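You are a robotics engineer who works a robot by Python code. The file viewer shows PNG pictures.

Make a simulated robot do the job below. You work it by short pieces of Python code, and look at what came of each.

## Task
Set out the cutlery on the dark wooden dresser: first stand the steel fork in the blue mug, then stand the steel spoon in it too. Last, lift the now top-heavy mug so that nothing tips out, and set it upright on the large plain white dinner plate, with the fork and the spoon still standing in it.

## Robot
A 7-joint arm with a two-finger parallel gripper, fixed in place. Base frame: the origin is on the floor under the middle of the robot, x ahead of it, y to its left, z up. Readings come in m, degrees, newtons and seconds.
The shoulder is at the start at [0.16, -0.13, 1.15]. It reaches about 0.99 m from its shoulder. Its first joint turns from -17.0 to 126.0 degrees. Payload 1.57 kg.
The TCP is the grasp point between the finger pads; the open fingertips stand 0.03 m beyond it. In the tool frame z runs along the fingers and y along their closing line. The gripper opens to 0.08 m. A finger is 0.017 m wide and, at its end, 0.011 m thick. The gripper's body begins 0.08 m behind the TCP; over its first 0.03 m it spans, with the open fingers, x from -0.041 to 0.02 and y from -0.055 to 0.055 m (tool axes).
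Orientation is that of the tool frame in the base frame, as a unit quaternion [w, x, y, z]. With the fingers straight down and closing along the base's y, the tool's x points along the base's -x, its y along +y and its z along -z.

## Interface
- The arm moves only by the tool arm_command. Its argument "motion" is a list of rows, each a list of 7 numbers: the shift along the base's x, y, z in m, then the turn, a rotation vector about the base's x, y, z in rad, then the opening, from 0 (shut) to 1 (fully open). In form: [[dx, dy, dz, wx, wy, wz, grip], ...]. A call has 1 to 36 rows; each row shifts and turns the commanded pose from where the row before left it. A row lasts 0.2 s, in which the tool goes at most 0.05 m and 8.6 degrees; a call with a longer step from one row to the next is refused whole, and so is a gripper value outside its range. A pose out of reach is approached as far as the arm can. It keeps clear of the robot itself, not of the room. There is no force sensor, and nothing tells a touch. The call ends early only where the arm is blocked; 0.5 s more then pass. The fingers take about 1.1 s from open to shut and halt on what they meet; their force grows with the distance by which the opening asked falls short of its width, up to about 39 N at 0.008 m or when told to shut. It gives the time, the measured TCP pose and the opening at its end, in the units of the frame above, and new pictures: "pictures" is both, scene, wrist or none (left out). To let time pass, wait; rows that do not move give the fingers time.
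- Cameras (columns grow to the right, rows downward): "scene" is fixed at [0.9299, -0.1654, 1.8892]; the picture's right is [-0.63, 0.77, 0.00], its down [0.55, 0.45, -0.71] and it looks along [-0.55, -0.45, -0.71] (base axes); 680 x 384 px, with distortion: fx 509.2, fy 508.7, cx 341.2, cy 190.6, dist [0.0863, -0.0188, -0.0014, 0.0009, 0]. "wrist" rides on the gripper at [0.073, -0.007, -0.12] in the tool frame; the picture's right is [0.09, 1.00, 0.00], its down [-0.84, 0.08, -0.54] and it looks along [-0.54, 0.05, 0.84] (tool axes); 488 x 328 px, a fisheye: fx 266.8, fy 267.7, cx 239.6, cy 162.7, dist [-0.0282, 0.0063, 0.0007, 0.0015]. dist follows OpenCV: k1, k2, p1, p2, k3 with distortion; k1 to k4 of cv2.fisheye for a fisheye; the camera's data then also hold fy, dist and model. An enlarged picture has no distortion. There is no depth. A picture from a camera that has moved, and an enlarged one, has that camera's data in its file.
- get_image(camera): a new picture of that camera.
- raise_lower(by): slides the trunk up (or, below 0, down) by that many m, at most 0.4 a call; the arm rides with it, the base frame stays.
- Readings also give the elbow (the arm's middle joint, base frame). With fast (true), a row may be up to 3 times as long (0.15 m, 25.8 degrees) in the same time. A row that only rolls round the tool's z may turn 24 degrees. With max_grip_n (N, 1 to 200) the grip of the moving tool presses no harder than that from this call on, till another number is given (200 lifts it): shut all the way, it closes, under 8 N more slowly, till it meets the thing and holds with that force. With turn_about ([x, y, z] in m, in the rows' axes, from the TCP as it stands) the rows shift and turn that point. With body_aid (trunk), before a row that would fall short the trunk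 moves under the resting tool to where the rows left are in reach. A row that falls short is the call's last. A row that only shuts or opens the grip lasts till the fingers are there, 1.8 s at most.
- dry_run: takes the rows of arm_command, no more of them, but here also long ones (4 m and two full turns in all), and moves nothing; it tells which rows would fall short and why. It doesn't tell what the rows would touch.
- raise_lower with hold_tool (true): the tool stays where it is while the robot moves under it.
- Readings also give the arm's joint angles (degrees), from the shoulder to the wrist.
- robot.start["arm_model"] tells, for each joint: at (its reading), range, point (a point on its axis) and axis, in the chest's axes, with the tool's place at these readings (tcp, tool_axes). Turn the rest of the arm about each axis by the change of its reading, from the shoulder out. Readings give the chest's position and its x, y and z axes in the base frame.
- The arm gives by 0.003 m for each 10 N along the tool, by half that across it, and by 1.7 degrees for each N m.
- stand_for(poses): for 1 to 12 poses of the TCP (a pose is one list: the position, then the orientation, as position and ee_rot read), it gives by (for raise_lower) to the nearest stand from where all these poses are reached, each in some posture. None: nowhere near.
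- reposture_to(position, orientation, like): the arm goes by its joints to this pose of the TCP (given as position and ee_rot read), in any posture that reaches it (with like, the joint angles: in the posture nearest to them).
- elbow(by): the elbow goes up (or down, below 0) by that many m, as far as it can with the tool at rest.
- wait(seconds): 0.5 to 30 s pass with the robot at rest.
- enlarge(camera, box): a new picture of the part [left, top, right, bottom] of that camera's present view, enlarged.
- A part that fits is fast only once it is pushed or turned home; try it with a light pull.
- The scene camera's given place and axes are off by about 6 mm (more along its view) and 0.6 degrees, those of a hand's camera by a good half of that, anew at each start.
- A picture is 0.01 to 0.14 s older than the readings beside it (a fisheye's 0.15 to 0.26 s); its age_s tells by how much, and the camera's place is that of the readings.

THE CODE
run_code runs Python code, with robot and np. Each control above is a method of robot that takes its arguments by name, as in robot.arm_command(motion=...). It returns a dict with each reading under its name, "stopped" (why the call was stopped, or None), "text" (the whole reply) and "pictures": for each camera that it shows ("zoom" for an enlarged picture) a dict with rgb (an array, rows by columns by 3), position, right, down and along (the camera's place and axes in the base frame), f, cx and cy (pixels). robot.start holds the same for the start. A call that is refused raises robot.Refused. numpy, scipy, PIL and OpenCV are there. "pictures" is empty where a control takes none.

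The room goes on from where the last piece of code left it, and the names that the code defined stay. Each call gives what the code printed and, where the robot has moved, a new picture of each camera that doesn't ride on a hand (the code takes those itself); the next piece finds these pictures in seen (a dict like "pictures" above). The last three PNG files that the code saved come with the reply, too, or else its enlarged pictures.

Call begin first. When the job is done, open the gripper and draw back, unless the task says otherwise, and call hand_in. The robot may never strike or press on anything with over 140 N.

Request:
begin()

```text
The code runs in /workdir/runs/start0.
time: 0.0
position: [0.7098, -0.0356, 1.2272]
ee_rot: [0.0, 0.002, 1.0, 0.001]
width: 0.0798
joint angles: [-11.0, 24.2, -1.9, 79.8, 0.8, 76.0, 9.2]
elbow: [0.3582, -0.0933, 1.5023]
trunk travel left (down, up): [-0.725, 0.065]
chest position: [0.1601, 0.0004, 1.1496]
chest axes: [[1.0, -0.0004, -0.0005], [0.0004, 1.0, -0.0003], [0.0005, 0.0003, 1.0]]
at 0 s; pictures: scene
```

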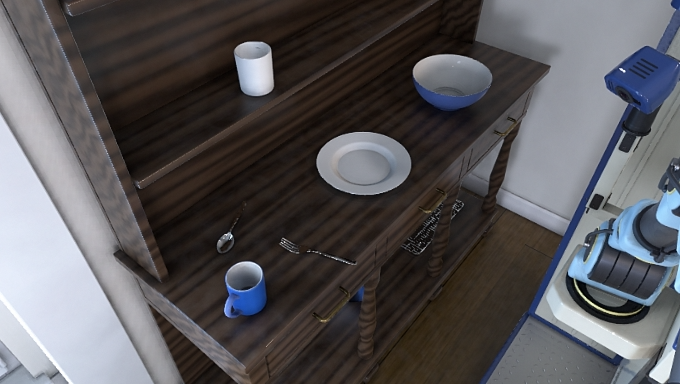

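```python
import json
from PIL import Image
s=robot.start
for k,v in s.items():
    if k=='pictures':
        for c,p in v.items():
            print(c,{a:b for a,b in p.items() if a!='rgb'})
    else: print(k,v)
r=robot.get_image(camera='wrist')
p=r['pictures']['wrist']
print({a:b for a,b in p.items() if a!='rgb'})
Image.fromarray(p['rgb']).resize((976,656),Image.LANCZOS).save('w.png')
p=s['pictures']['scene']
Image.fromarray(p['rgb']).resize((1360,768),Image.LANCZOS).save('s.png')
```

```text
stopped None
text time: 0.0
position: [0.7098, -0.0356, 1.2272]
ee_rot: [0.0, 0.002, 1.0, 0.001]
width: 0.0798
joint angles: [-11.0, 24.2, -1.9, 79.8, 0.8, 76.0, 9.2]
elbow: [0.3582, -0.0933, 1.5023]
trunk travel left (down, up): [-0.725, 0.065]
chest position: [0.1601, 0.0004, 1.1496]
chest axes: [[1.0, -0.0004, -0.0005], [0.0004, 1.0, -0.0003], [0.0005, 0.0003, 1.0]]
time 0.0
position [0.7098, -0.0356, 1.2272]
ee_rot [0.0, 0.002, 1.0, 0.001]
width 0.0798
joint angles [-11.0, 24.2, -1.9, 79.8, 0.8, 76.0, 9.2]
elbow [0.3582, -0.0933, 1.5023]
trunk travel left (down, up) [-0.725, 0.065]
chest position [0.1601, 0.0004, 1.1496]
chest axes [[1.0, -0.0004, -0.0005], [0.0004, 1.0, -0.0003], [0.0005, 0.0003, 1.0]]
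scene {'position': array([ 0.9299, -0.1654,  1.8892]), 'right': array([-0.6349,  0.7726,  0.    ]), 'down': array([ 0.5476,  0.45  , -0.7055]), 'along': array([-0.545 , -0.4479, -0.7087]), 'f': 509.2, 'cx': 341.2, 'cy': 190.6, 'fy': 508.7, 'dist': array([ 0.0863, -0.0188, -0.0014,  0.0009,  0.    ]), 'model': 'radial', 'age_s': 0.053}
wrist {'position': array([ 0.6355, -0.0426,  1.3479]), 'right': array([-9.03e-02,  9.96e-01,  8.00e-04]), 'down': array([0.8374, 0.0755, 0.5414]), 'along': array([ 0.5391,  0.0495, -0.8408]), 'f': 266.8, 'cx': 239.6, 'cy': 162.7, 'fy': 267.7, 'dist': array([-0.0282,  0.0063,  0.0007,  0.0015]), 'model': 'fisheye', 'age_s': 0.244}
arm_model {'at': [-11.01, 24.18, -1.85, 79.81, 0.78, 76.02, 9.18], 'range': [[-15.0, 124.0], [-18.0, 155.0], [-147.0, 147.0], [2.0, 147.0], [-164.0, 164.0], [-115.0, 115.0], [-172.0, 172.0]], 'point': [[-0.0006, -0.1303, -0.0996], [-0.0006, -0.1303, 0.0004], [0.0479, -0.1209, 0.1107], [0.1963, -0.0933, 0.352], [0.3151, -0.0737, 0.3624], [0.5478, -0.0363, 0.3038], [0.5479, -0.0363, 0.2338]], 'axis': [[0.0005, 0.0003, -1.0], [-0.191, 0.9816, 0.0002], [0.4016, 0.078, 0.9125], [-0.162, 0.9867, -0.0131], [0.9582, 0.1541, -0.241], [-0.1588, 0.9873, 0.0001], [0.0006, 0.0002, -1.0]], 'slides': [False, False, False, False, False, False, False], 'tcp': [0.548, -0.0362, 0.0788], 'tool_axes': [[-1.0, 0.0007, -0.0006], [0.0007, 1.0, 0.0002], [0.0006, 0.0002, -1.0]]}
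{'position': array([ 0.6355, -0.0426,  1.3479]), 'right': array([-9.03e-02,  9.96e-01,  8.00e-04]), 'down': array([0.8374, 0.0755, 0.5414]), 'along': array([ 0.5391,  0.0495, -0.8408]), 'f': 266.8, 'cx': 239.6, 'cy': 162.7, 'fy': 267.7, 'dist': array([-0.0282,  0.0063,  0.0007,  0.0015]), 'model': 'fisheye', 'age_s': 0.244}
at 0 s; pictures: w.png, s.png
```

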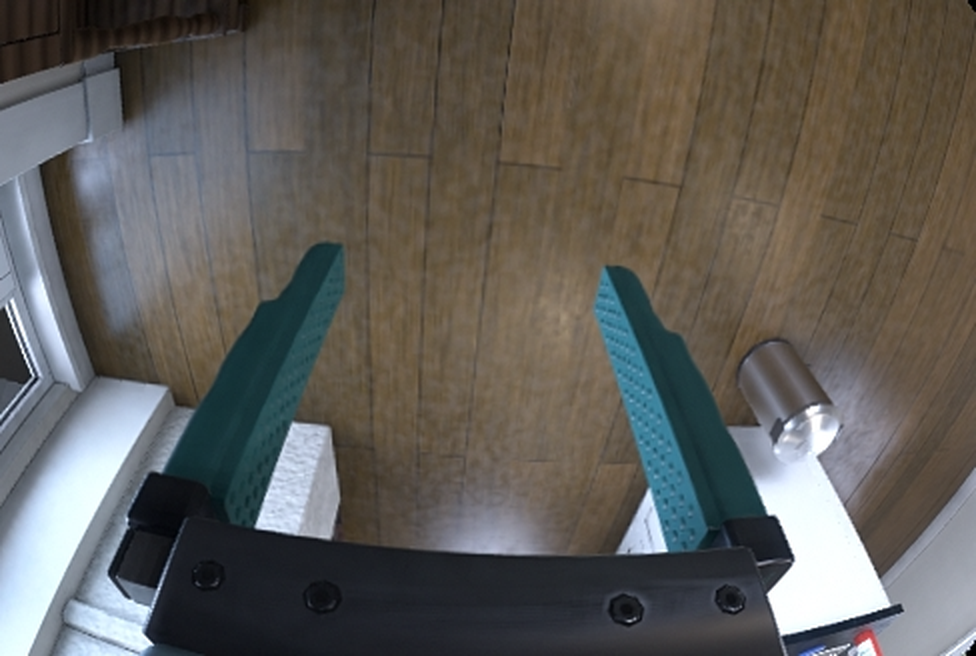

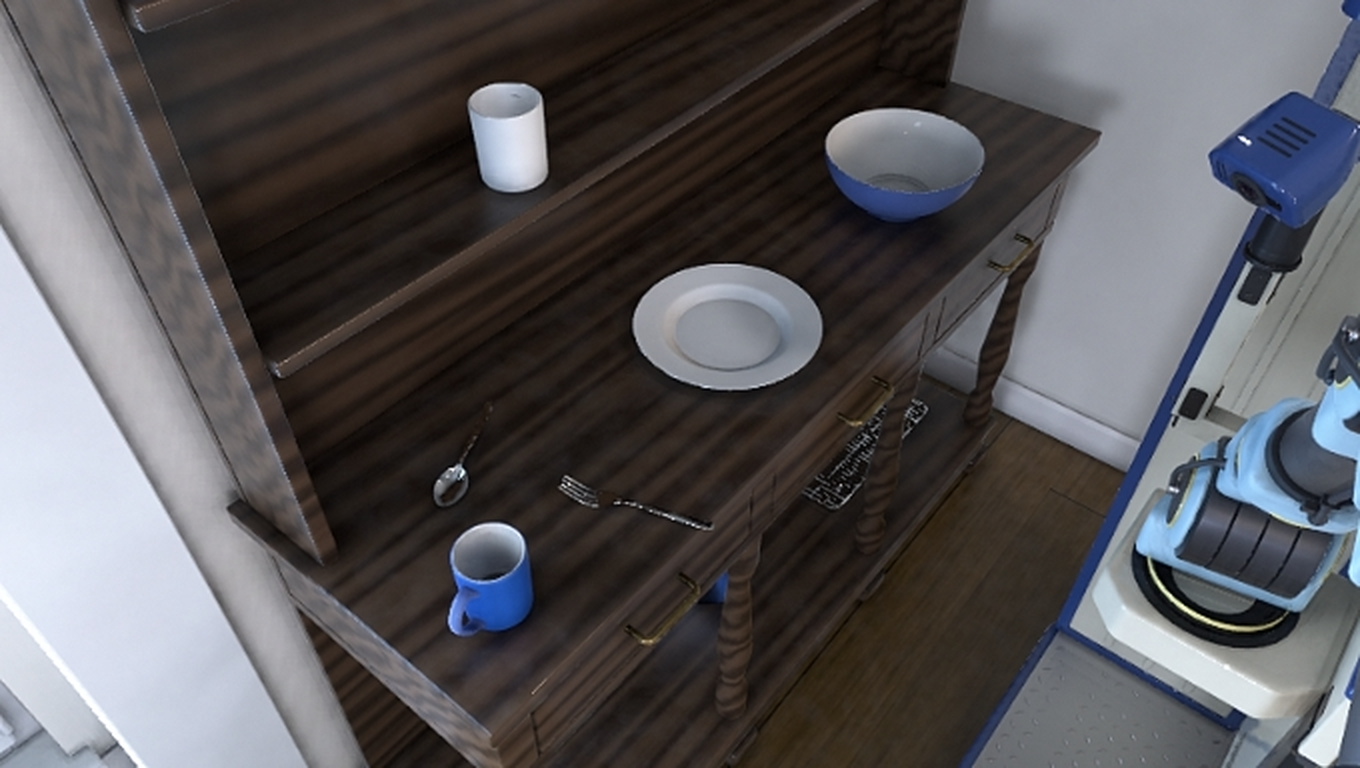

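```python
import cv2
from scipy.spatial.transform import Rotation as Rot
def ray(p,u,v):
    K=np.array([[p['f'],0,p['cx']],[0,p.get('fy',p['f']),p['cy']],[0,0,1.]])
    pt=np.array([[[u,v]]],float)
    m=p.get('model')
    if m=='fisheye':
        x,y=cv2.fisheye.undistortPoints(pt,K,np.array(p['dist'],float))[0,0]
    elif p.get('dist') is not None:
        x,y=cv2.undistortPoints(pt,K,np.array(p['dist'],float))[0,0]
    else:
        x,y=(u-p['cx'])/p['f'],(v-p['cy'])/p.get('fy',p['f'])
    d=np.array(p['along'])+x*np.array(p['right'])+y*np.array(p['down'])
    return np.array(p['position']),d/np.linalg.norm(d)
def onz(p,u,v,z):
    o,d=ray(p,u,v); return o+d*(z-o[2])/d[2]
def proj(p,X):
    X=np.atleast_2d(np.array(X,float))-np.array(p['position'])
    c=np.stack([X@np.array(p['right']),X@np.array(p['down']),X@np.array(p['along'])],1)
    K=np.array([[p['f'],0,p['cx']],[0,p.get('fy',p['f']),p['cy']],[0,0,1.]])
    if p.get('model')=='fisheye':
        return cv2.fisheye.projectPoints(c[None],np.zeros(3),np.zeros(3),K,np.array(p['dist'],float))[0][0]
    d=np.array(p['dist'],float) if p.get('dist') is not None else np.zeros(5)
    return cv2.projectPoints(c,np.zeros(3),np.zeros(3),K,d)[0][:,0]
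def tri(obs):
    A=np.zeros((3,3));b=np.zeros(3)
    rs=[ray(*o) for o in obs]
    for o,d in rs:
        M=np.eye(3)-np.outer(d,d);A+=M;b+=M@o
    X=np.linalg.solve(A,b)
    return X,[float(np.linalg.norm(np.cross(X-o,d))) for o,d in rs]
def save(p,name,k=1):
    im=Image.fromarray(p['rgb'])
    if k!=1: im=im.resize((int(im.width*k),int(im.height*k)),Image.LANCZOS)
    im.save(name)
S0=s['pictures']['scene']
for z in (0.75,0.8,0.85,0.9):
    print(z,[onz(S0,u,v,z).round(3) for u,v in [(550,66),(248,370),(114,254),(364,163),(248,303),(226,243),(246,201),(281,242),(355,263)]])
r=robot.enlarge(camera='scene',box=[200,180,370,330]);Z1=r['pictures']['zoom'];save(Z1,'z1.png')
print({a:b for a,b in Z1.items() if a!='rgb'},Z1['rgb'].shape)
r=robot.enlarge(camera='scene',box=[300,110,430,210]);Z2=r['pictures']['zoom'];save(Z2,'z2.png')
```

```text
0.75 [array([-1.038, -0.683,  0.75 ]), array([ 0.645, -0.679,  0.75 ]), array([ 0.645, -1.214,  0.75 ]), array([-0.095, -0.909,  0.75 ]), array([ 0.522, -0.811,  0.75 ]), array([ 0.426, -1.005,  0.75 ]), array([ 0.275, -1.084,  0.75 ]), array([ 0.324, -0.887,  0.75 ]), array([ 0.248, -0.677,  0.75 ])]
0.8 [array([-0.951, -0.661,  0.8  ]), array([ 0.657, -0.657,  0.8  ]), array([ 0.658, -1.168,  0.8  ]), array([-0.05 , -0.877,  0.8  ]), array([ 0.54 , -0.783,  0.8  ]), array([ 0.448, -0.968,  0.8  ]), array([ 0.304, -1.043,  0.8  ]), array([ 0.351, -0.855,  0.8  ]), array([ 0.278, -0.654,  0.8  ])]
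0.85 [array([-0.865, -0.638,  0.85 ]), array([ 0.67 , -0.634,  0.85 ]), array([ 0.67 , -1.122,  0.85 ]), array([-0.005, -0.844,  0.85 ]), array([ 0.558, -0.755,  0.85 ]), array([ 0.47 , -0.931,  0.85 ]), array([ 0.333, -1.003,  0.85 ]), array([ 0.377, -0.823,  0.85 ]), array([ 0.308, -0.632,  0.85 ])]
0.9 [array([-0.779, -0.615,  0.9  ]), array([ 0.682, -0.612,  0.9  ]), array([ 0.683, -1.076,  0.9  ]), array([ 0.04 , -0.811,  0.9  ]), array([ 0.576, -0.726,  0.9  ]), array([ 0.492, -0.895,  0.9  ]), array([ 0.362, -0.963,  0.9  ]), array([ 0.404, -0.792,  0.9  ]), array([ 0.338, -0.609,  0.9  ])]
{'position': array([ 0.9299, -0.1654,  1.8892]), 'right': array([-0.6349,  0.7726,  0.    ]), 'down': array([ 0.5476,  0.45  , -0.7055]), 'along': array([-0.545 , -0.4479, -0.7087]), 'f': 1312.0, 'cx': 483.8, 'cy': 27.2, 'age_s': 0.053} (385, 680, 3)
at 0 s; pictures: z1.png, z2.png
```

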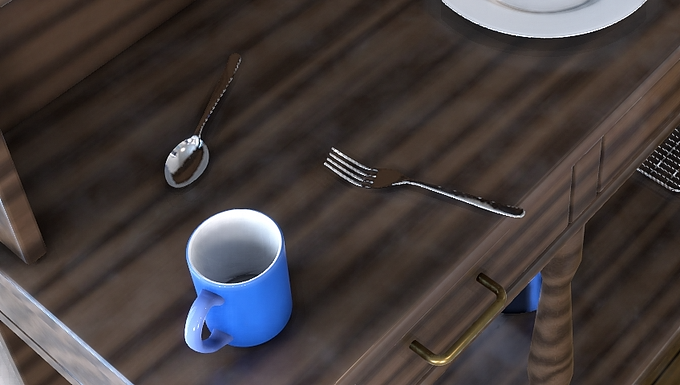

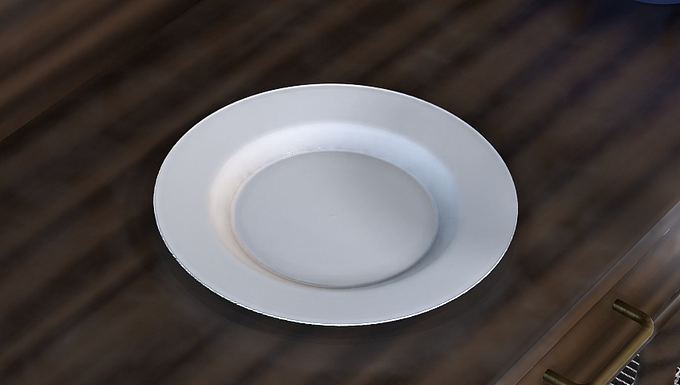

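```python
def R_of(q): return Rot.from_quat([q[1],q[2],q[3],q[0]])
def q_of(R):
    q=R.as_quat(); return [float(q[3]),float(q[0]),float(q[1]),float(q[2])]
RD=Rot.from_matrix(np.diag([-1.,1,-1]))
def down(yaw): return Rot.from_euler('z',yaw,degrees=True)*RD
ST={'p':np.array(s['position']),'R':R_of(s['ee_rot']),'g':1.0,'last':s}
def upd(r):
    ST['last']=r
    ST['p']=np.array(r['position']);ST['R']=R_of(r['ee_rot'])
def rows_to(p0,R0,p1,R1,g,step=0.04,ang=7.0):
    d=np.array(p1)-p0; w=(R1*R0.inv()).as_rotvec()
    n=int(max(1,np.ceil(np.linalg.norm(d)/step),np.ceil(np.degrees(np.linalg.norm(w))/ang)))
    return [[*map(float,d/n),*map(float,w/n),float(g)] for _ in range(n)]
def brief(r):
    print('t',r['time'],'p',r['position'],'q',r['ee_rot'],'w',r['width'],'J',r['joint angles'],'elb',r['elbow'],'stopped',r['stopped'])
print(robot.dry_run(motion=rows_to(ST['p'],ST['R'],[0.45,-0.55,1.227],down(-80),1))['text'])
for u,v in [(165,280),(170,276),(137,186)]:
    print([onz(S0,u,v,z).round(3) for z in (0.85,1.1,1.15,1.2)])
```

```text
every row is in reach
[array([ 0.639, -0.958,  0.85 ]), array([ 0.709, -0.767,  1.1  ]), array([ 0.723, -0.729,  1.15 ]), array([ 0.737, -0.691,  1.2  ])]
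[array([ 0.625, -0.958,  0.85 ]), array([ 0.698, -0.767,  1.1  ]), array([ 0.713, -0.729,  1.15 ]), array([ 0.727, -0.691,  1.2  ])]
[array([ 0.489, -1.287,  0.85 ]), array([ 0.595, -1.017,  1.1  ]), array([ 0.616, -0.963,  1.15 ]), array([ 0.637, -0.909,  1.2  ])]
at 0 s; pictures: scene
```

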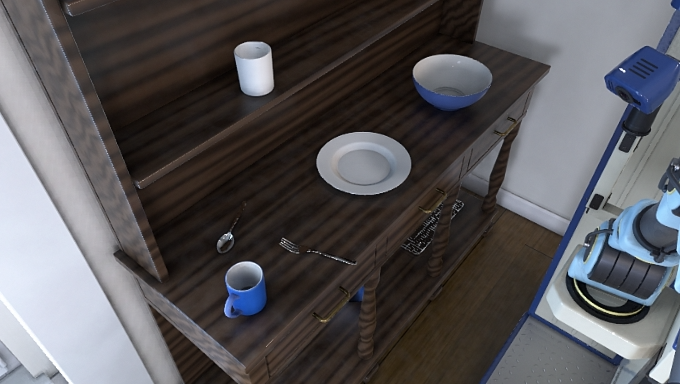

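```python
CMD={'p':ST['p'].copy(),'R':ST['R']}
def go(p,R=None,g=None,step=0.04,ang=7.0,pics='none',settle=0,**kw):
    if R is None: R=CMD['R']
    if g is None: g=ST['g']
    rows=rows_to(CMD['p'],CMD['R'],p,R,g,step,ang)
    rows+= [[0,0,0,0,0,0,float(g)]]*settle
    for i in range(0,len(rows),36):
        a=dict(motion=rows[i:i+36],**kw)
        if pics!='none' and i+36>=len(rows): a['pictures']=pics
        r=robot.arm_command(**a)
        if r['stopped']: break
    upd(r);ST['g']=g
    CMD['p']=np.array(p,float);CMD['R']=R
    e=ST['p']-CMD['p'];ea=np.degrees((ST['R']*R.inv()).as_rotvec())
    brief(r);print('  err mm',(e*1000).round(1),'deg',ea.round(2))
    if r['stopped'] or np.linalg.norm(e)>0.01: print(r['text'])
    return r
def wpic(name=None,k=2):
    p=robot.get_image(camera='wrist')['pictures']['wrist']
    if name: save(p,name,k)
    return p
def zoom(cam,box,name=None,k=1):
    p=robot.enlarge(camera=cam,box=[int(b) for b in box])['pictures']['zoom']
    if name: save(p,name,k)
    return p
r=go([0.45,-0.55,1.227],down(-80))
print(r['text'])
W1=wpic('w.png')
```

```text
t 3.5 p [0.4491, -0.5505, 1.2259] q [-0.001, 0.641, 0.768, -0.002] w 0.0798 J [36.3, 19.0, -25.0, 89.9, 8.0, 72.9, 17.3] elb [0.2839, -0.2416, 1.5211] stopped None
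  err mm [-0.9 -0.5 -1.1] deg [-0.1   0.24  0.3 ]
time: 3.5
position: [0.4491, -0.5505, 1.2259]
ee_rot: [-0.001, 0.641, 0.768, -0.002]
width: 0.0798
joint angles: [36.3, 19.0, -25.0, 89.9, 8.0, 72.9, 17.3]
elbow: [0.2839, -0.2416, 1.5211]
joints allow a turn about the tool's z of: [200.0, -200.0]
trunk travel left (down, up): [-0.725, 0.065]
chest position: [0.16, -0.0001, 1.1501]
chest axes: [[1.0, 0.0001, -0.0004], [-0.0001, 1.0, 0.0003], [0.0004, -0.0003, 1.0]]
at 4 s; pictures: scene, w.png
```

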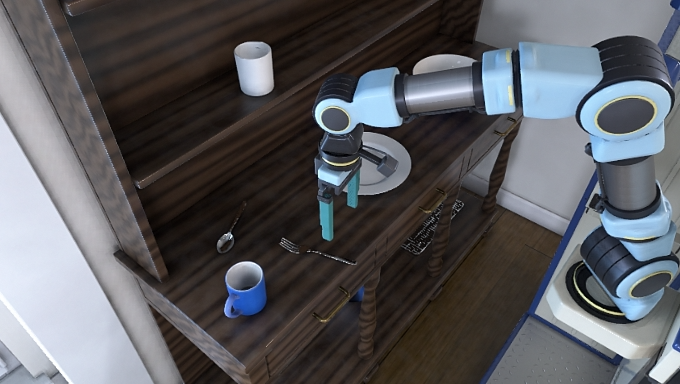

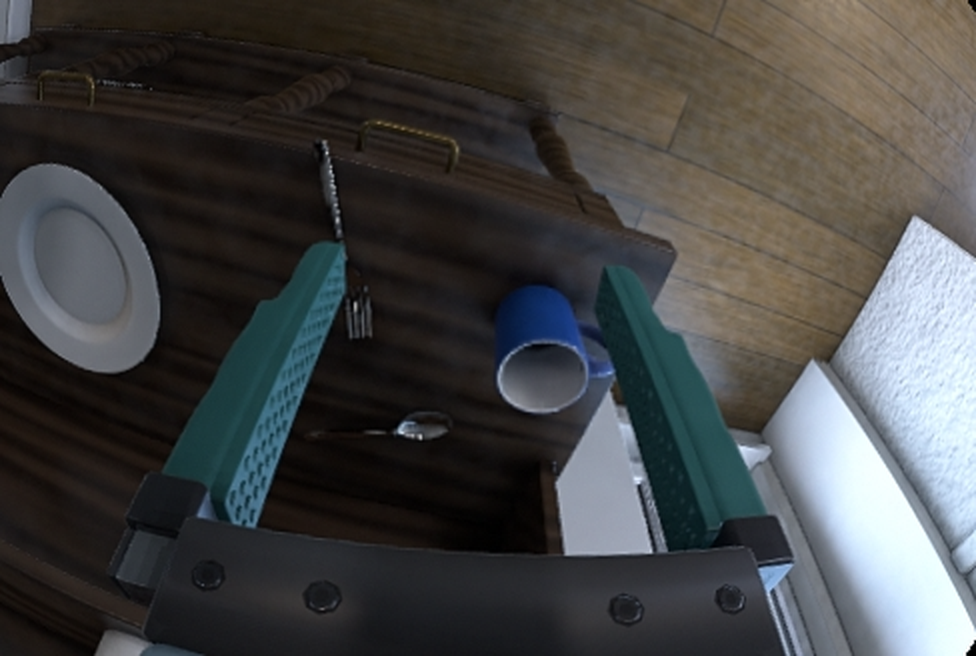

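```python
A1=zoom('wrist',[120,50,340,240],'a1.png',2)
print({a:b for a,b in A1.items() if a!='rgb'},A1['rgb'].shape)
save(Z1,'z1.png',2)
```

```text
{'position': array([ 0.4301, -0.4794,  1.3468]), 'right': array([ 0.964 ,  0.2661, -0.0054]), 'down': array([ 0.2264, -0.809 ,  0.5425]), 'along': array([ 0.1399, -0.5242, -0.84  ]), 'f': 514.7, 'cx': 268.3, 'cy': 286.8, 'age_s': 0.232} (488, 488, 3)
at 4 s; pictures: a1.png, z1.png
```

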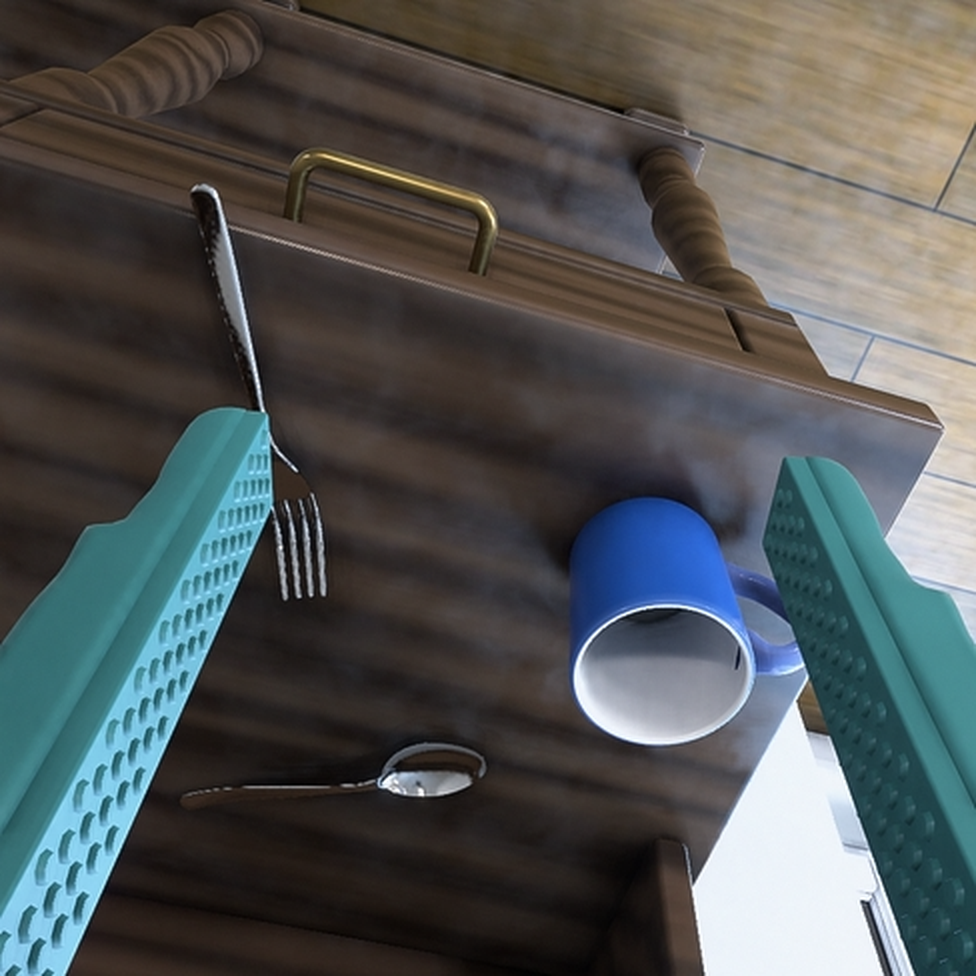

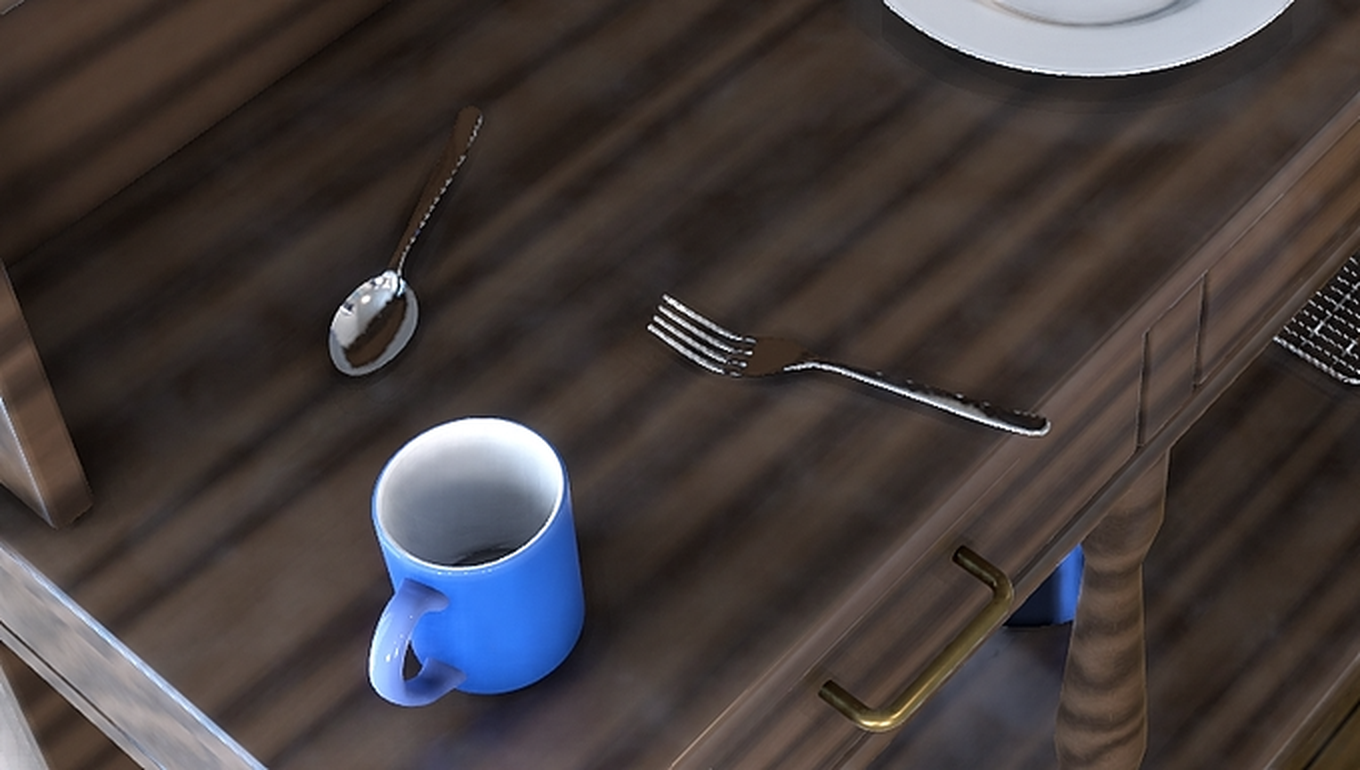

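```python
F={'fork_end':((203,186),(1049,428)),'tine_mid':((305,597),(657,311)),'spoon_end':((181,802),(473,107)),'spoon_tip':((486,768),(345,373)),'mug_rim':((664,674),(470,494)),'spoon_neck':((378,785),(397,275))}
for k,(a,b) in F.items():
    X,e=tri([(A1,a[0]/2,a[1]/2),(Z1,b[0]/2,b[1]/2)]);print(k,X.round(4),np.round(e,4))
print(tri([(A1,943/2,428/2),(S0,248,371)]))
```

```text
fork_end [ 0.3095 -0.6234  0.8581] [0.0006 0.0006]
tine_mid [ 0.3911 -0.8093  0.8867] [0.0045 0.0045]
spoon_end [ 0.3396 -0.9976  0.8704] [0.0074 0.0074]
spoon_tip [ 0.5146 -0.8975  0.8911] [0.0064 0.0064]
mug_rim [ 0.5616 -0.7421  0.9774] [0.0038 0.0038]
spoon_neck [ 0.4561 -0.9255  0.892 ] [0.0081 0.0081]
(array([ 0.67803839, -0.62840455,  0.87603022]), [0.00683608006272916, 0.006836080062729057])
at 4 s; pictures: none, as the robot has not moved
```

```python
V={}
def view(name,box=[120,20,360,260]):
    robot.wait(seconds=0.5)
    w=wpic(); z=zoom('wrist',box)
    V[name]=dict(w=w,z=z,p=ST['p'].copy(),R=ST['R'])
    return V[name]
def zat(X,half,name=None,k=2,cam='wrist',ref=None):
    if ref is None: ref=wpic() if cam=='wrist' else S0
    u,v=proj(ref,X)[0]
    H,Wd=ref['rgb'].shape[:2]
    return zoom(cam,[max(0,u-half),max(0,v-half),min(Wd,u+half),min(H,v+half)],name,k)
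V['1']=dict(w=W1,z=A1,p=ST['p'].copy(),R=ST['R'])
go([0.33,-0.66,1.08],down(-68))
v=view('2');save(v['z'],'v2.png',2)
go([0.53,-0.70,1.10],down(-100))
v=view('3');save(v['z'],'v3.png',2)
go([0.42,-0.80,1.06],down(-90))
v=view('4');save(v['z'],'v4.png',2)
```

```text
t 5.8 p [0.3271, -0.6599, 1.0792] q [-0.002, 0.557, 0.83, 0.0] w 0.0798 J [56.8, 32.4, -22.1, 93.8, 13.8, 56.7, -15.7] elb [0.2818, -0.3402, 1.4708] stopped None
  err mm [-2.9  0.1 -0.8] deg [0.13 0.19 0.27]
t 8.0 p [0.5285, -0.7012, 1.1012] q [-0.005, 0.767, 0.642, -0.003] w 0.0798 J [45.1, 50.5, -26.3, 57.6, 20.1, 76.3, 32.4] elb [0.384, -0.3766, 1.3821] stopped None
  err mm [-1.5 -1.2  1.2] deg [ 0.22  0.63 -0.14]
t 9.7 p [0.4215, -0.8033, 1.0613] q [-0.003, 0.707, 0.707, -0.001] w 0.0798 J [60.8, 60.1, -22.7, 43.7, 19.7, 79.1, 13.4] elb [0.3247, -0.4599, 1.3187] stopped None
  err mm [ 1.5 -3.3  1.3] deg [ 0.16  0.32 -0.  ]
at 10 s; pictures: scene, v2.png, v3.png, v4.png
```

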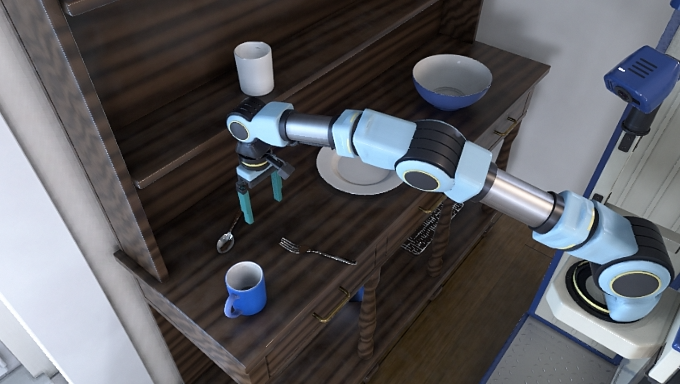

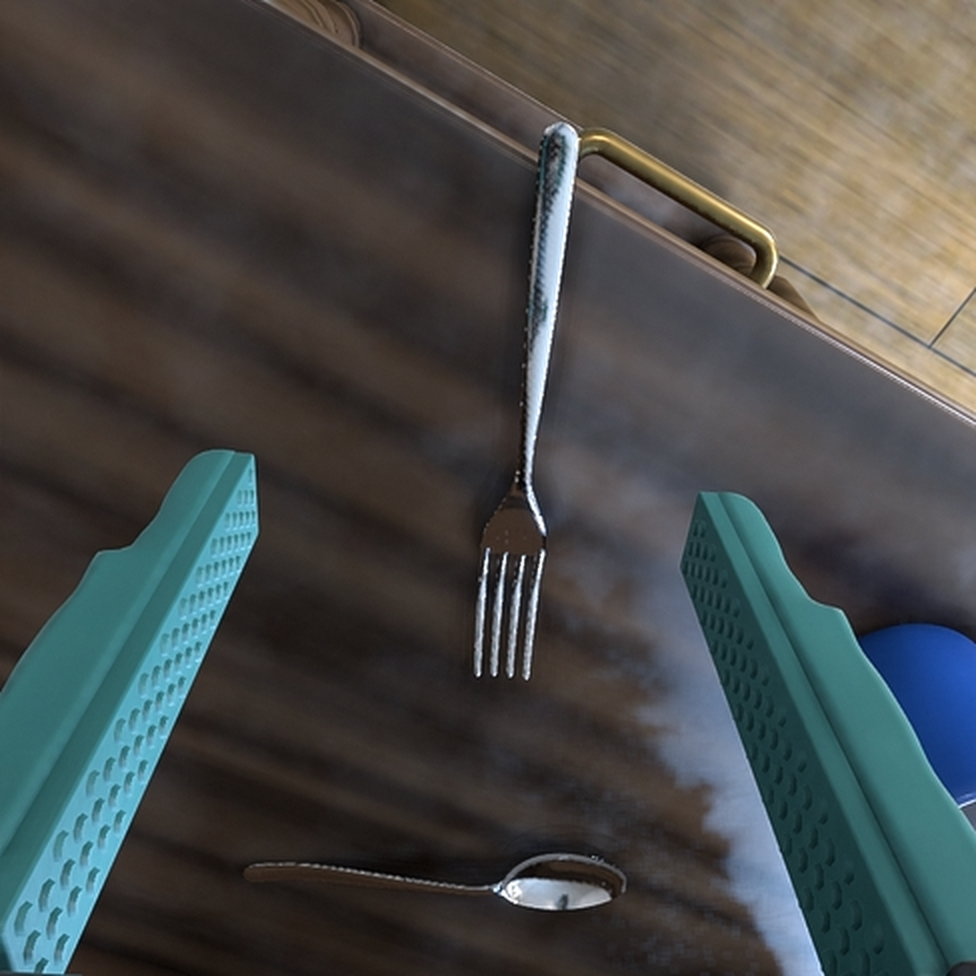

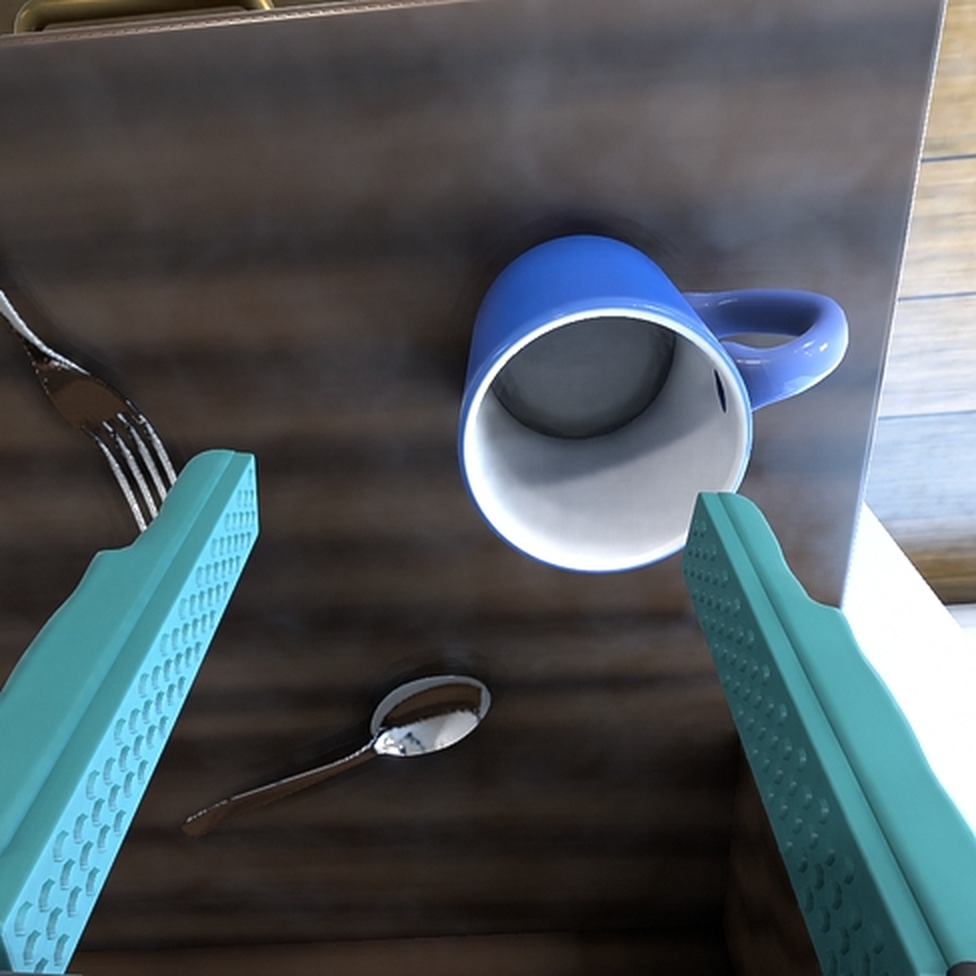

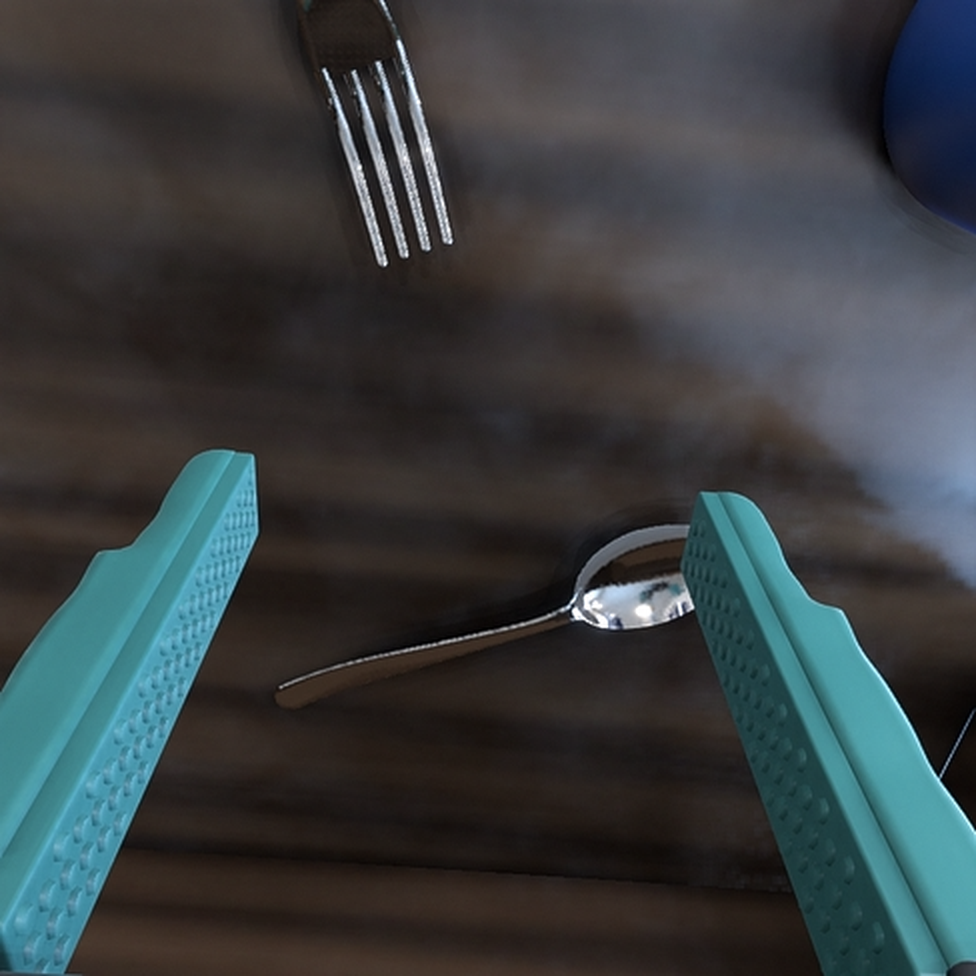

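```python
OB={'fork_end':{'1':(203,184),'2':(561,123)},
't1':{'1':(285,599),'2':(478,678),'4':(384,266)},
't4':{'1':(324,595),'2':(527,680),'4':(449,244)},
'spoon_end':{'1':(181,802),'2':(243,874),'3':(183,830),'4':(276,698)},
'spoon_tip':{'1':(486,768),'2':(627,885),'3':(490,695)},
'spoon_neck':{'1':(378,785),'2':(500,889),'3':(374,745),'4':(572,612)},
'fneck':{'2':(523,478),'3':(30,342)},
'root':{'1':(297,500),'2':(514,555),'3':(111,417),'4':(366,66)}}
for k,o in OB.items():
    X,e=tri([(V[n]['z'],(u-0.5)/2,(v-0.5)/2) for n,(u,v) in o.items()]);print(k,X.round(4),np.round(e,4))
v=V['4']
for x in (-.0085,.0085):
    for y in (-.04,.04):
        print(x,y,proj(v['z'],v['p']+v['R'].apply([x,y,0.03]))*2)
for n,v in V.items():
    print(n,v['R'].inv().apply(v['w']['position']-v['p']).round(4),v['R'].inv().apply(v['w']['along']).round(4),v['R'].inv().apply(v['w']['right']).round(4))
```

```text
fork_end [ 0.3233 -0.6049  0.9158] [0. 0.]
t1 [ 0.3874 -0.7852  0.9316] [0.0029 0.0025 0.0021]
t4 [ 0.4049 -0.7779  0.9311] [0.0025 0.0027 0.002 ]
spoon_end [ 0.3482 -0.9599  0.9101] [0.0054 0.0022 0.0026 0.001 ]
spoon_tip [ 0.5113 -0.8712  0.9226] [0.0055 0.0038 0.0027]
spoon_neck [ 0.4566 -0.8973  0.925 ] [0.0064 0.003  0.0039 0.0007]
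fneck [ 0.3667 -0.7065  0.9184] [0.0002 0.0002]
root [ 0.3808 -0.7407  0.9092] [0.002  0.0013 0.0018 0.0012]
-0.0085 -0.04 [[286.43284001 517.89302765]]
-0.0085 0.04 [[699.03863787 551.92948003]]
0.0085 -0.04 [[283.70788974 434.89701722]]
0.0085 0.04 [[719.57261196 472.82020048]]
1 [ 0.0732 -0.0065 -0.1209] [-0.5399  0.0476  0.8404] [0.0894 0.9961 0.001 ]
2 [ 0.0742 -0.0059 -0.1222] [-0.5396  0.0507  0.8403] [ 9.340e-02  9.956e-01 -1.000e-04]
3 [ 0.074  -0.0083 -0.1216] [-0.5387  0.0537  0.8409] [ 0.0974  0.9952 -0.0012]
4 [ 0.0749 -0.0093 -0.1197] [-0.5424  0.0488  0.8387] [0.0928 0.9957 0.0022]
at 10 s; pictures: none, as the robot has not moved
```

```python
def view(name,box=[120,20,360,260]):
    r=robot.wait(seconds=0.6);upd(r)
    print('  settled err mm',((ST['p']-CMD['p'])*1000).round(1),np.degrees((ST['R']*CMD['R'].inv()).as_rotvec()).round(2))
    w=wpic(); z=zoom('wrist',box)
    V[name]=dict(w=w,z=z,p=ST['p'].copy(),R=ST['R'])
    return V[name]
go([0.42,-0.76,1.12],down(-90))
go([0.29,-0.76,1.10],down(-10))
v=view('5');save(v['z'],'v5.png',2)
go([0.40,-0.74,1.13],down(-90))
go([0.50,-0.76,1.12],down(-170))
v=view('6');save(v['z'],'v6.png',2)
go([0.42,-0.70,1.13],down(-90))
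v=view('7');save(v['z'],'v7.png',2)
```

```text
t 11.1 p [0.4188, -0.7613, 1.123] q [-0.002, 0.708, 0.707, -0.003] w 0.0798 J [56.4, 49.8, -25.4, 55.3, 19.3, 78.4, 12.6] elb [0.3291, -0.4162, 1.3829] stopped None
  err mm [-1.2 -1.3  3. ] deg [-0.08  0.4  -0.08]
t 13.9 p [0.2895, -0.7598, 1.1002] q [-0.002, 0.084, 0.996, 0.0] w 0.0798 J [73.7, 42.0, -8.2, 70.5, 5.7, 67.8, -72.4] elb [0.2403, -0.4168, 1.4228] stopped None
  err mm [-0.5  0.2  0.2] deg [0.02 0.23 0.36]
  settled err mm [-0.9 -0.2 -0.3] [0.02 0.23 0.13]
t 17.3 p [0.3996, -0.7418, 1.1304] q [-0.004, 0.707, 0.707, -0.003] w 0.0798 J [55.2, 45.0, -26.3, 63.2, 18.4, 75.8, 10.9] elb [0.322, -0.3917, 1.4085] stopped None
  err mm [-0.4 -1.8  0.4] deg [ 0.08  0.57 -0.  ]
t 20.3 p [0.4996, -0.7585, 1.1185] q [-0.001, 0.996, 0.088, 0.0] w 0.0798 J [49.7, 59.0, -37.6, 40.6, 31.5, 87.0, 96.8] elb [0.3768, -0.4216, 1.3302] stopped None
  err mm [-0.4  1.5 -1.5] deg [0.11 0.01 0.1 ]
  settled err mm [-0.4  1.5 -1.4] [0.11 0.01 0.21]
t 23.7 p [0.4185, -0.6997, 1.1305] q [0.0, 0.705, 0.709, 0.0] w 0.0798 J [50.7, 39.7, -25.8, 73.1, 17.1, 70.9, 12.9] elb [0.3252, -0.3608, 1.4353] stopped None
  err mm [-1.5  0.3  0.5] deg [0.   0.   0.32]
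  settled err mm [-1.3  0.   0.9] [-0.    0.16 -0.  ]
at 24 s; pictures: scene, v5.png, v6.png, v7.png
```

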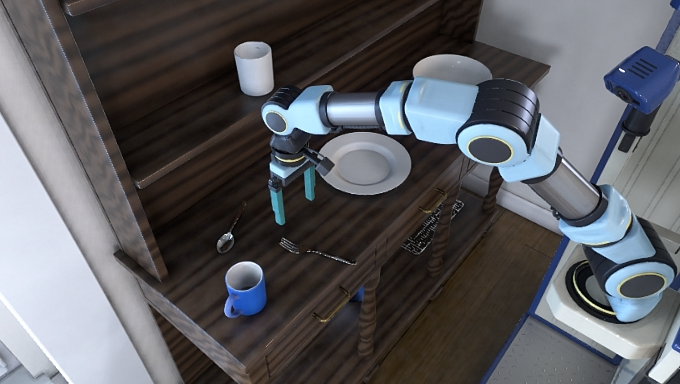

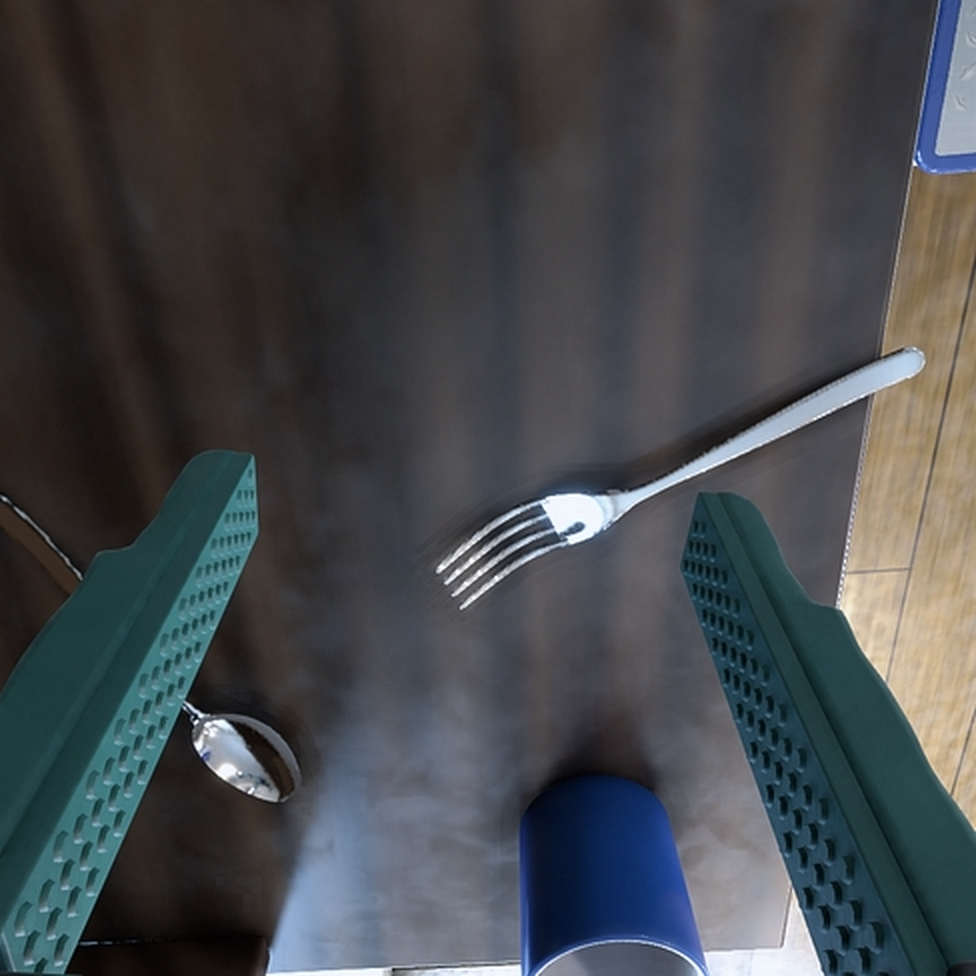

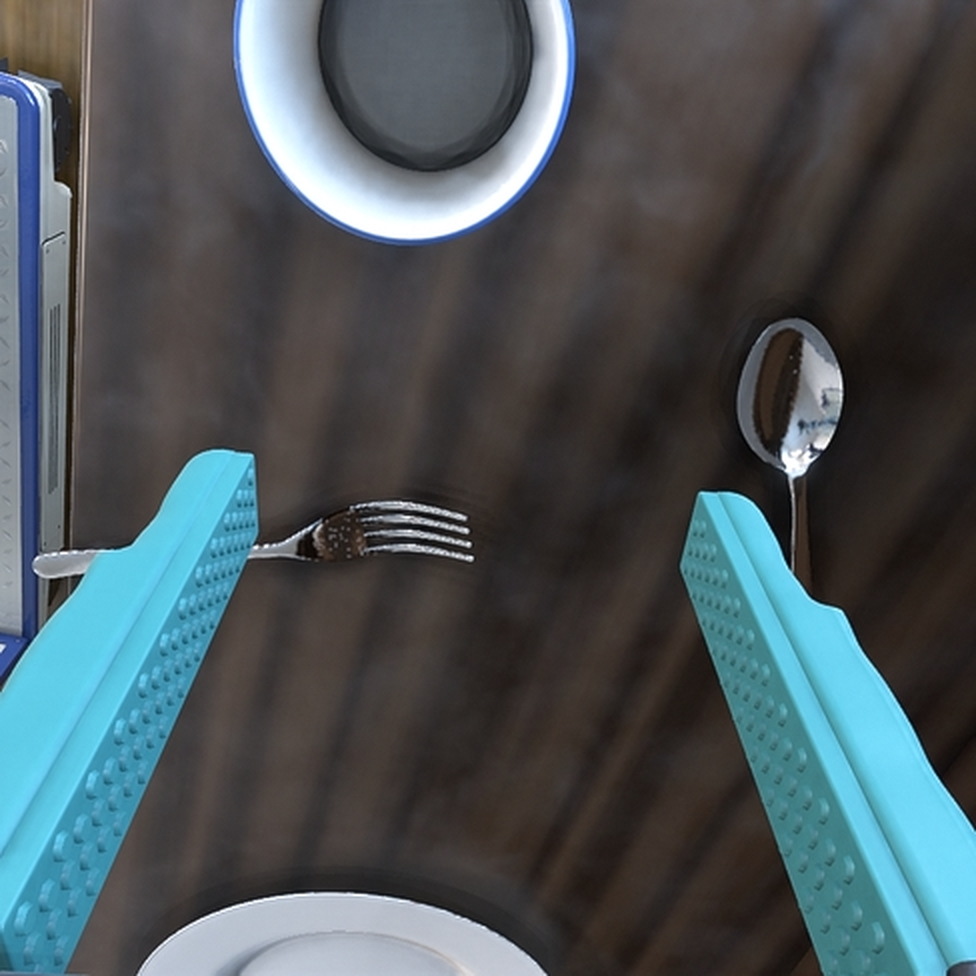

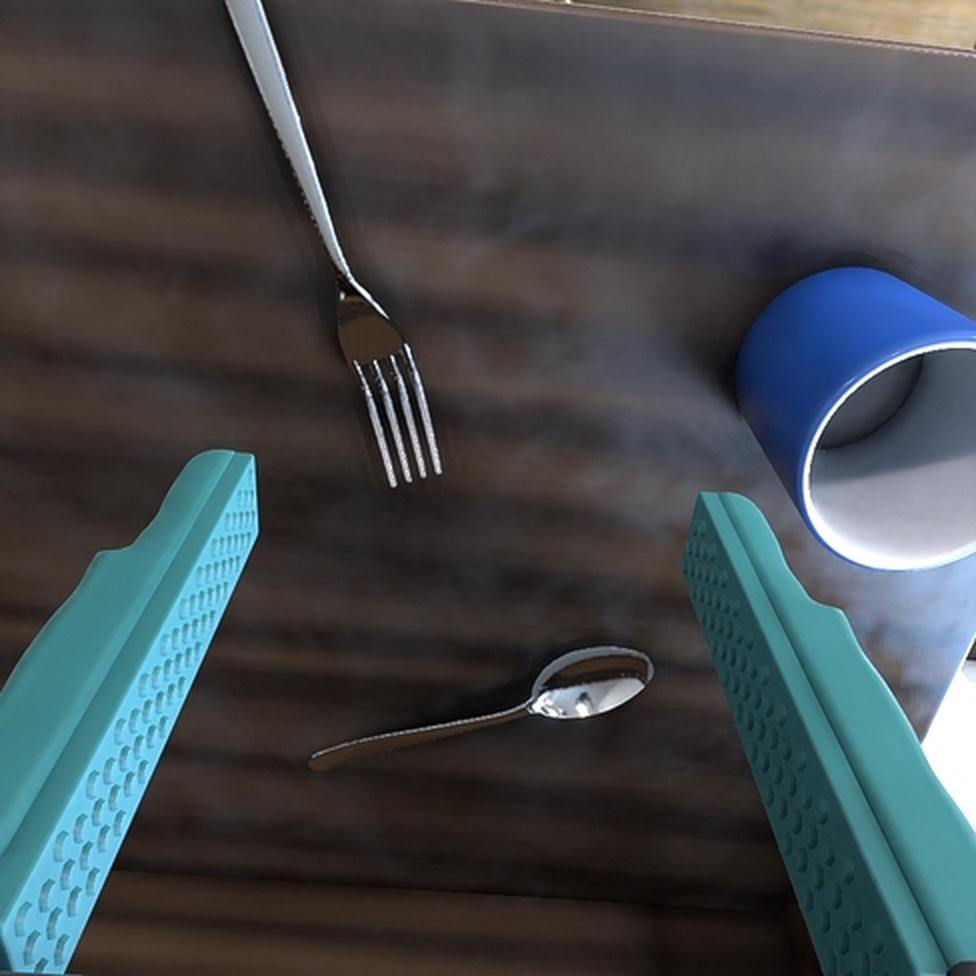

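```python
from scipy.optimize import least_squares
OB['fork_end'].update({'5':(925,357),'6':(33,567)})
OB['t1'].update({'5':(437,572),'6':(473,559),'7':(394,487)})
OB['t4'].update({'5':(461,608),'6':(467,518),'7':(440,474)})
OB['spoon_end'].update({'7':(308,765)})
OB['spoon_tip'].update({'5':(294,797),'6':(791,318),'7':(653,666)})
OB['spoon_neck'].update({'5':(194,713),'6':(796,474),'7':(530,706)})
OB['root'].update({'5':(555,522),'6':(361,529),'7':(383,358)})
OB['fneck'].update({'7':(341,273)})
OB.pop('fneck')
SOB={'fork_end':(1049,428),'t1':(666,295),'t4':(648,327),'spoon_end':(473,107),'spoon_tip':(345,373),'spoon_neck':(397,275)}
def corr(p,x):
    # x: 3 shift (cam axes), 3 rot (cam axes)
    M=np.stack([p['right'],p['down'],p['along']],1).astype(float)
    q=dict(p);q['position']=np.array(p['position'])+M@x[:3]
    M2=M@Rot.from_rotvec(x[3:6]).as_matrix()
    q['right'],q['down'],q['along']=M2[:,0],M2[:,1],M2[:,2]
    return q
def pp(p,X):
    d=np.array(X)-p['position'];z=d@p['along']
    return np.array([p['f']*(d@p['right'])/z+p['cx'],p['f']*(d@p['down'])/z+p['cy']])
keys=list(OB);vn=list(V)
X0=np.array([tri([(V[n]['z'],(u-0.5)/2,(v-0.5)/2) for n,(u,v) in OB[k].items()])[0] for k in keys])
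TIPS={(0.0085,-0.04):(253,454),(-0.0085,-0.04):(258,530),(0.0085,0.04):(700,492),(-0.0085,0.04):(682,567)}
def res(x,usetips=False):
    he=x[:6];sc=x[6:12];X=x[12:12+3*len(keys)].reshape(-1,3);dv=x[12+3*len(keys):].reshape(-1,6)
    r=[]
    for i,k in enumerate(keys):
        for n,(u,v) in OB[k].items():
            c=corr(corr(V[n]['z'],dv[vn.index(n)]),he)
            r+=list((pp(c,X[i])-(np.array([u,v])-.5)/2)/0.8)
        if k in SOB: r+=list((pp(corr(Z1,sc),X[i])-(np.array(SOB[k])-.5)/2)/0.8)
    r+=list(he[:3]/0.004)+list(he[3:]/0.008)+list(sc[:3]/0.007)+list(sc[3:]/0.011)
    r+=list((dv[:,:3]/0.0005).ravel())+list((dv[:,3:]/0.002).ravel())
    return np.array(r)
x0=np.concatenate([np.zeros(12),X0.ravel(),np.zeros(6*len(vn))])
sol=least_squares(res,x0,x_scale=0.001)
x=sol.x;HE=x[:6].copy();SC=x[6:12].copy()
print('cost',sol.cost,len(sol.fun));print('HE',(HE[:3]*1000).round(1),np.degrees(HE[3:]).round(2));print('SC',(SC[:3]*1000).round(1),np.degrees(SC[3:]).round(2))
cov=np.linalg.inv(sol.jac.T@sol.jac);sd=np.sqrt(np.diag(cov))
print(sd[:6]*1000)
P={}
for i,k in enumerate(keys): P[k]=x[12+3*i:15+3*i];print(k,P[k].round(4),(sd[12+3*i:15+3*i]*1000).round(1))
print(np.round(sol.fun,1))
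v=V['7']
for (a,b),uv in TIPS.items(): print(a,b,uv,pp(corr(v['z'],HE),v['p']+v['R'].apply([a,b,0.03]))*2)
```

```text
cost 61.01733745517034 148
HE [ 1.2 -2.4 -1.4] [0.08 0.14 0.01]
SC [-0.1 -2.6  2.3] [0.24 0.43 0.02]
[1.19222113 2.33791329 3.14128407 3.64399912 3.01340238 3.86032102]
fork_end [ 0.3248 -0.6022  0.9056] [1.  1.  4.1]
t1 [ 0.3902 -0.7847  0.924 ] [0.6 0.6 4.2]
t4 [ 0.4081 -0.7774  0.9233] [0.6 0.6 4.2]
spoon_end [ 0.3498 -0.9616  0.9037] [1.  1.7 4.6]
spoon_tip [ 0.5149 -0.8699  0.9173] [0.8 0.9 4.3]
spoon_neck [ 0.4596 -0.8993  0.9173] [0.7 0.9 4.3]
root [ 0.3823 -0.7378  0.9058] [0.6 0.6 4.2]
[-0.4 -0.1  0.8  0.8  0.  -0.9 -0.2  0.1  0.1  0.2  1.   1.1 -0.5 -0.6
  0.1 -0.3  0.4 -0.7 -0.4  0.9  0.2  0.  -1.2 -0.   0.9  0.9 -0.6 -0.2
  1.  -0.1 -0.2 -0.6 -0.4  0.2 -0.1 -0.2  0.6 -0.5  0.6  0.8  0.2 -1.1
  0.4  0.5 -0.4  0.9  0.   0.1  1.1  0.6  1.5 -1.6  0.   1.6 -1.  -2.5
 -3.6  1.4 -0.1  0.3  0.4  0.4  1.5  0.7  2.  -1.5 -1.8 -0.4 -0.4  1.7
 -1.1  0.   2.7  0.5  0.1 -0.4 -0.4  0.1 -2.1 -0.9 -2.8 -0.6  0.6 -0.2
  0.5  0.5  0.6 -0.6 -0.6  0.5  0.6 -0.2 -0.1 -0.3  0.3 -0.6 -0.3  0.2
  0.3  0.  -0.  -0.4  0.3  0.4  0.7  0.   1.3 -0.5  0.2 -0.6  0.2  0.4
 -0.3  0.1  0.2  0.8 -0.4 -0.5 -0.8 -0.2 -0.3 -0.3  0.7  0.  -0.1  0.
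 -0.2  1.7  3.4 -1.9 -0.1 -1.2  1.8 -0.3 -0.5 -0.5  0.3  0.3  0.9 -0.2
 -1.3 -0.4 -1.1 -0.5 -0.1 -0.1 -0.1  0.1]
0.0085 -0.04 (253, 454) [266.13222128 447.84002882]
-0.0085 -0.04 (258, 530) [269.50494474 530.444215  ]
0.0085 0.04 (700, 492) [702.23087503 485.23615991]
-0.0085 0.04 (682, 567) [682.50813596 563.7408481 ]
at 24 s; pictures: none, as the robot has not moved
```

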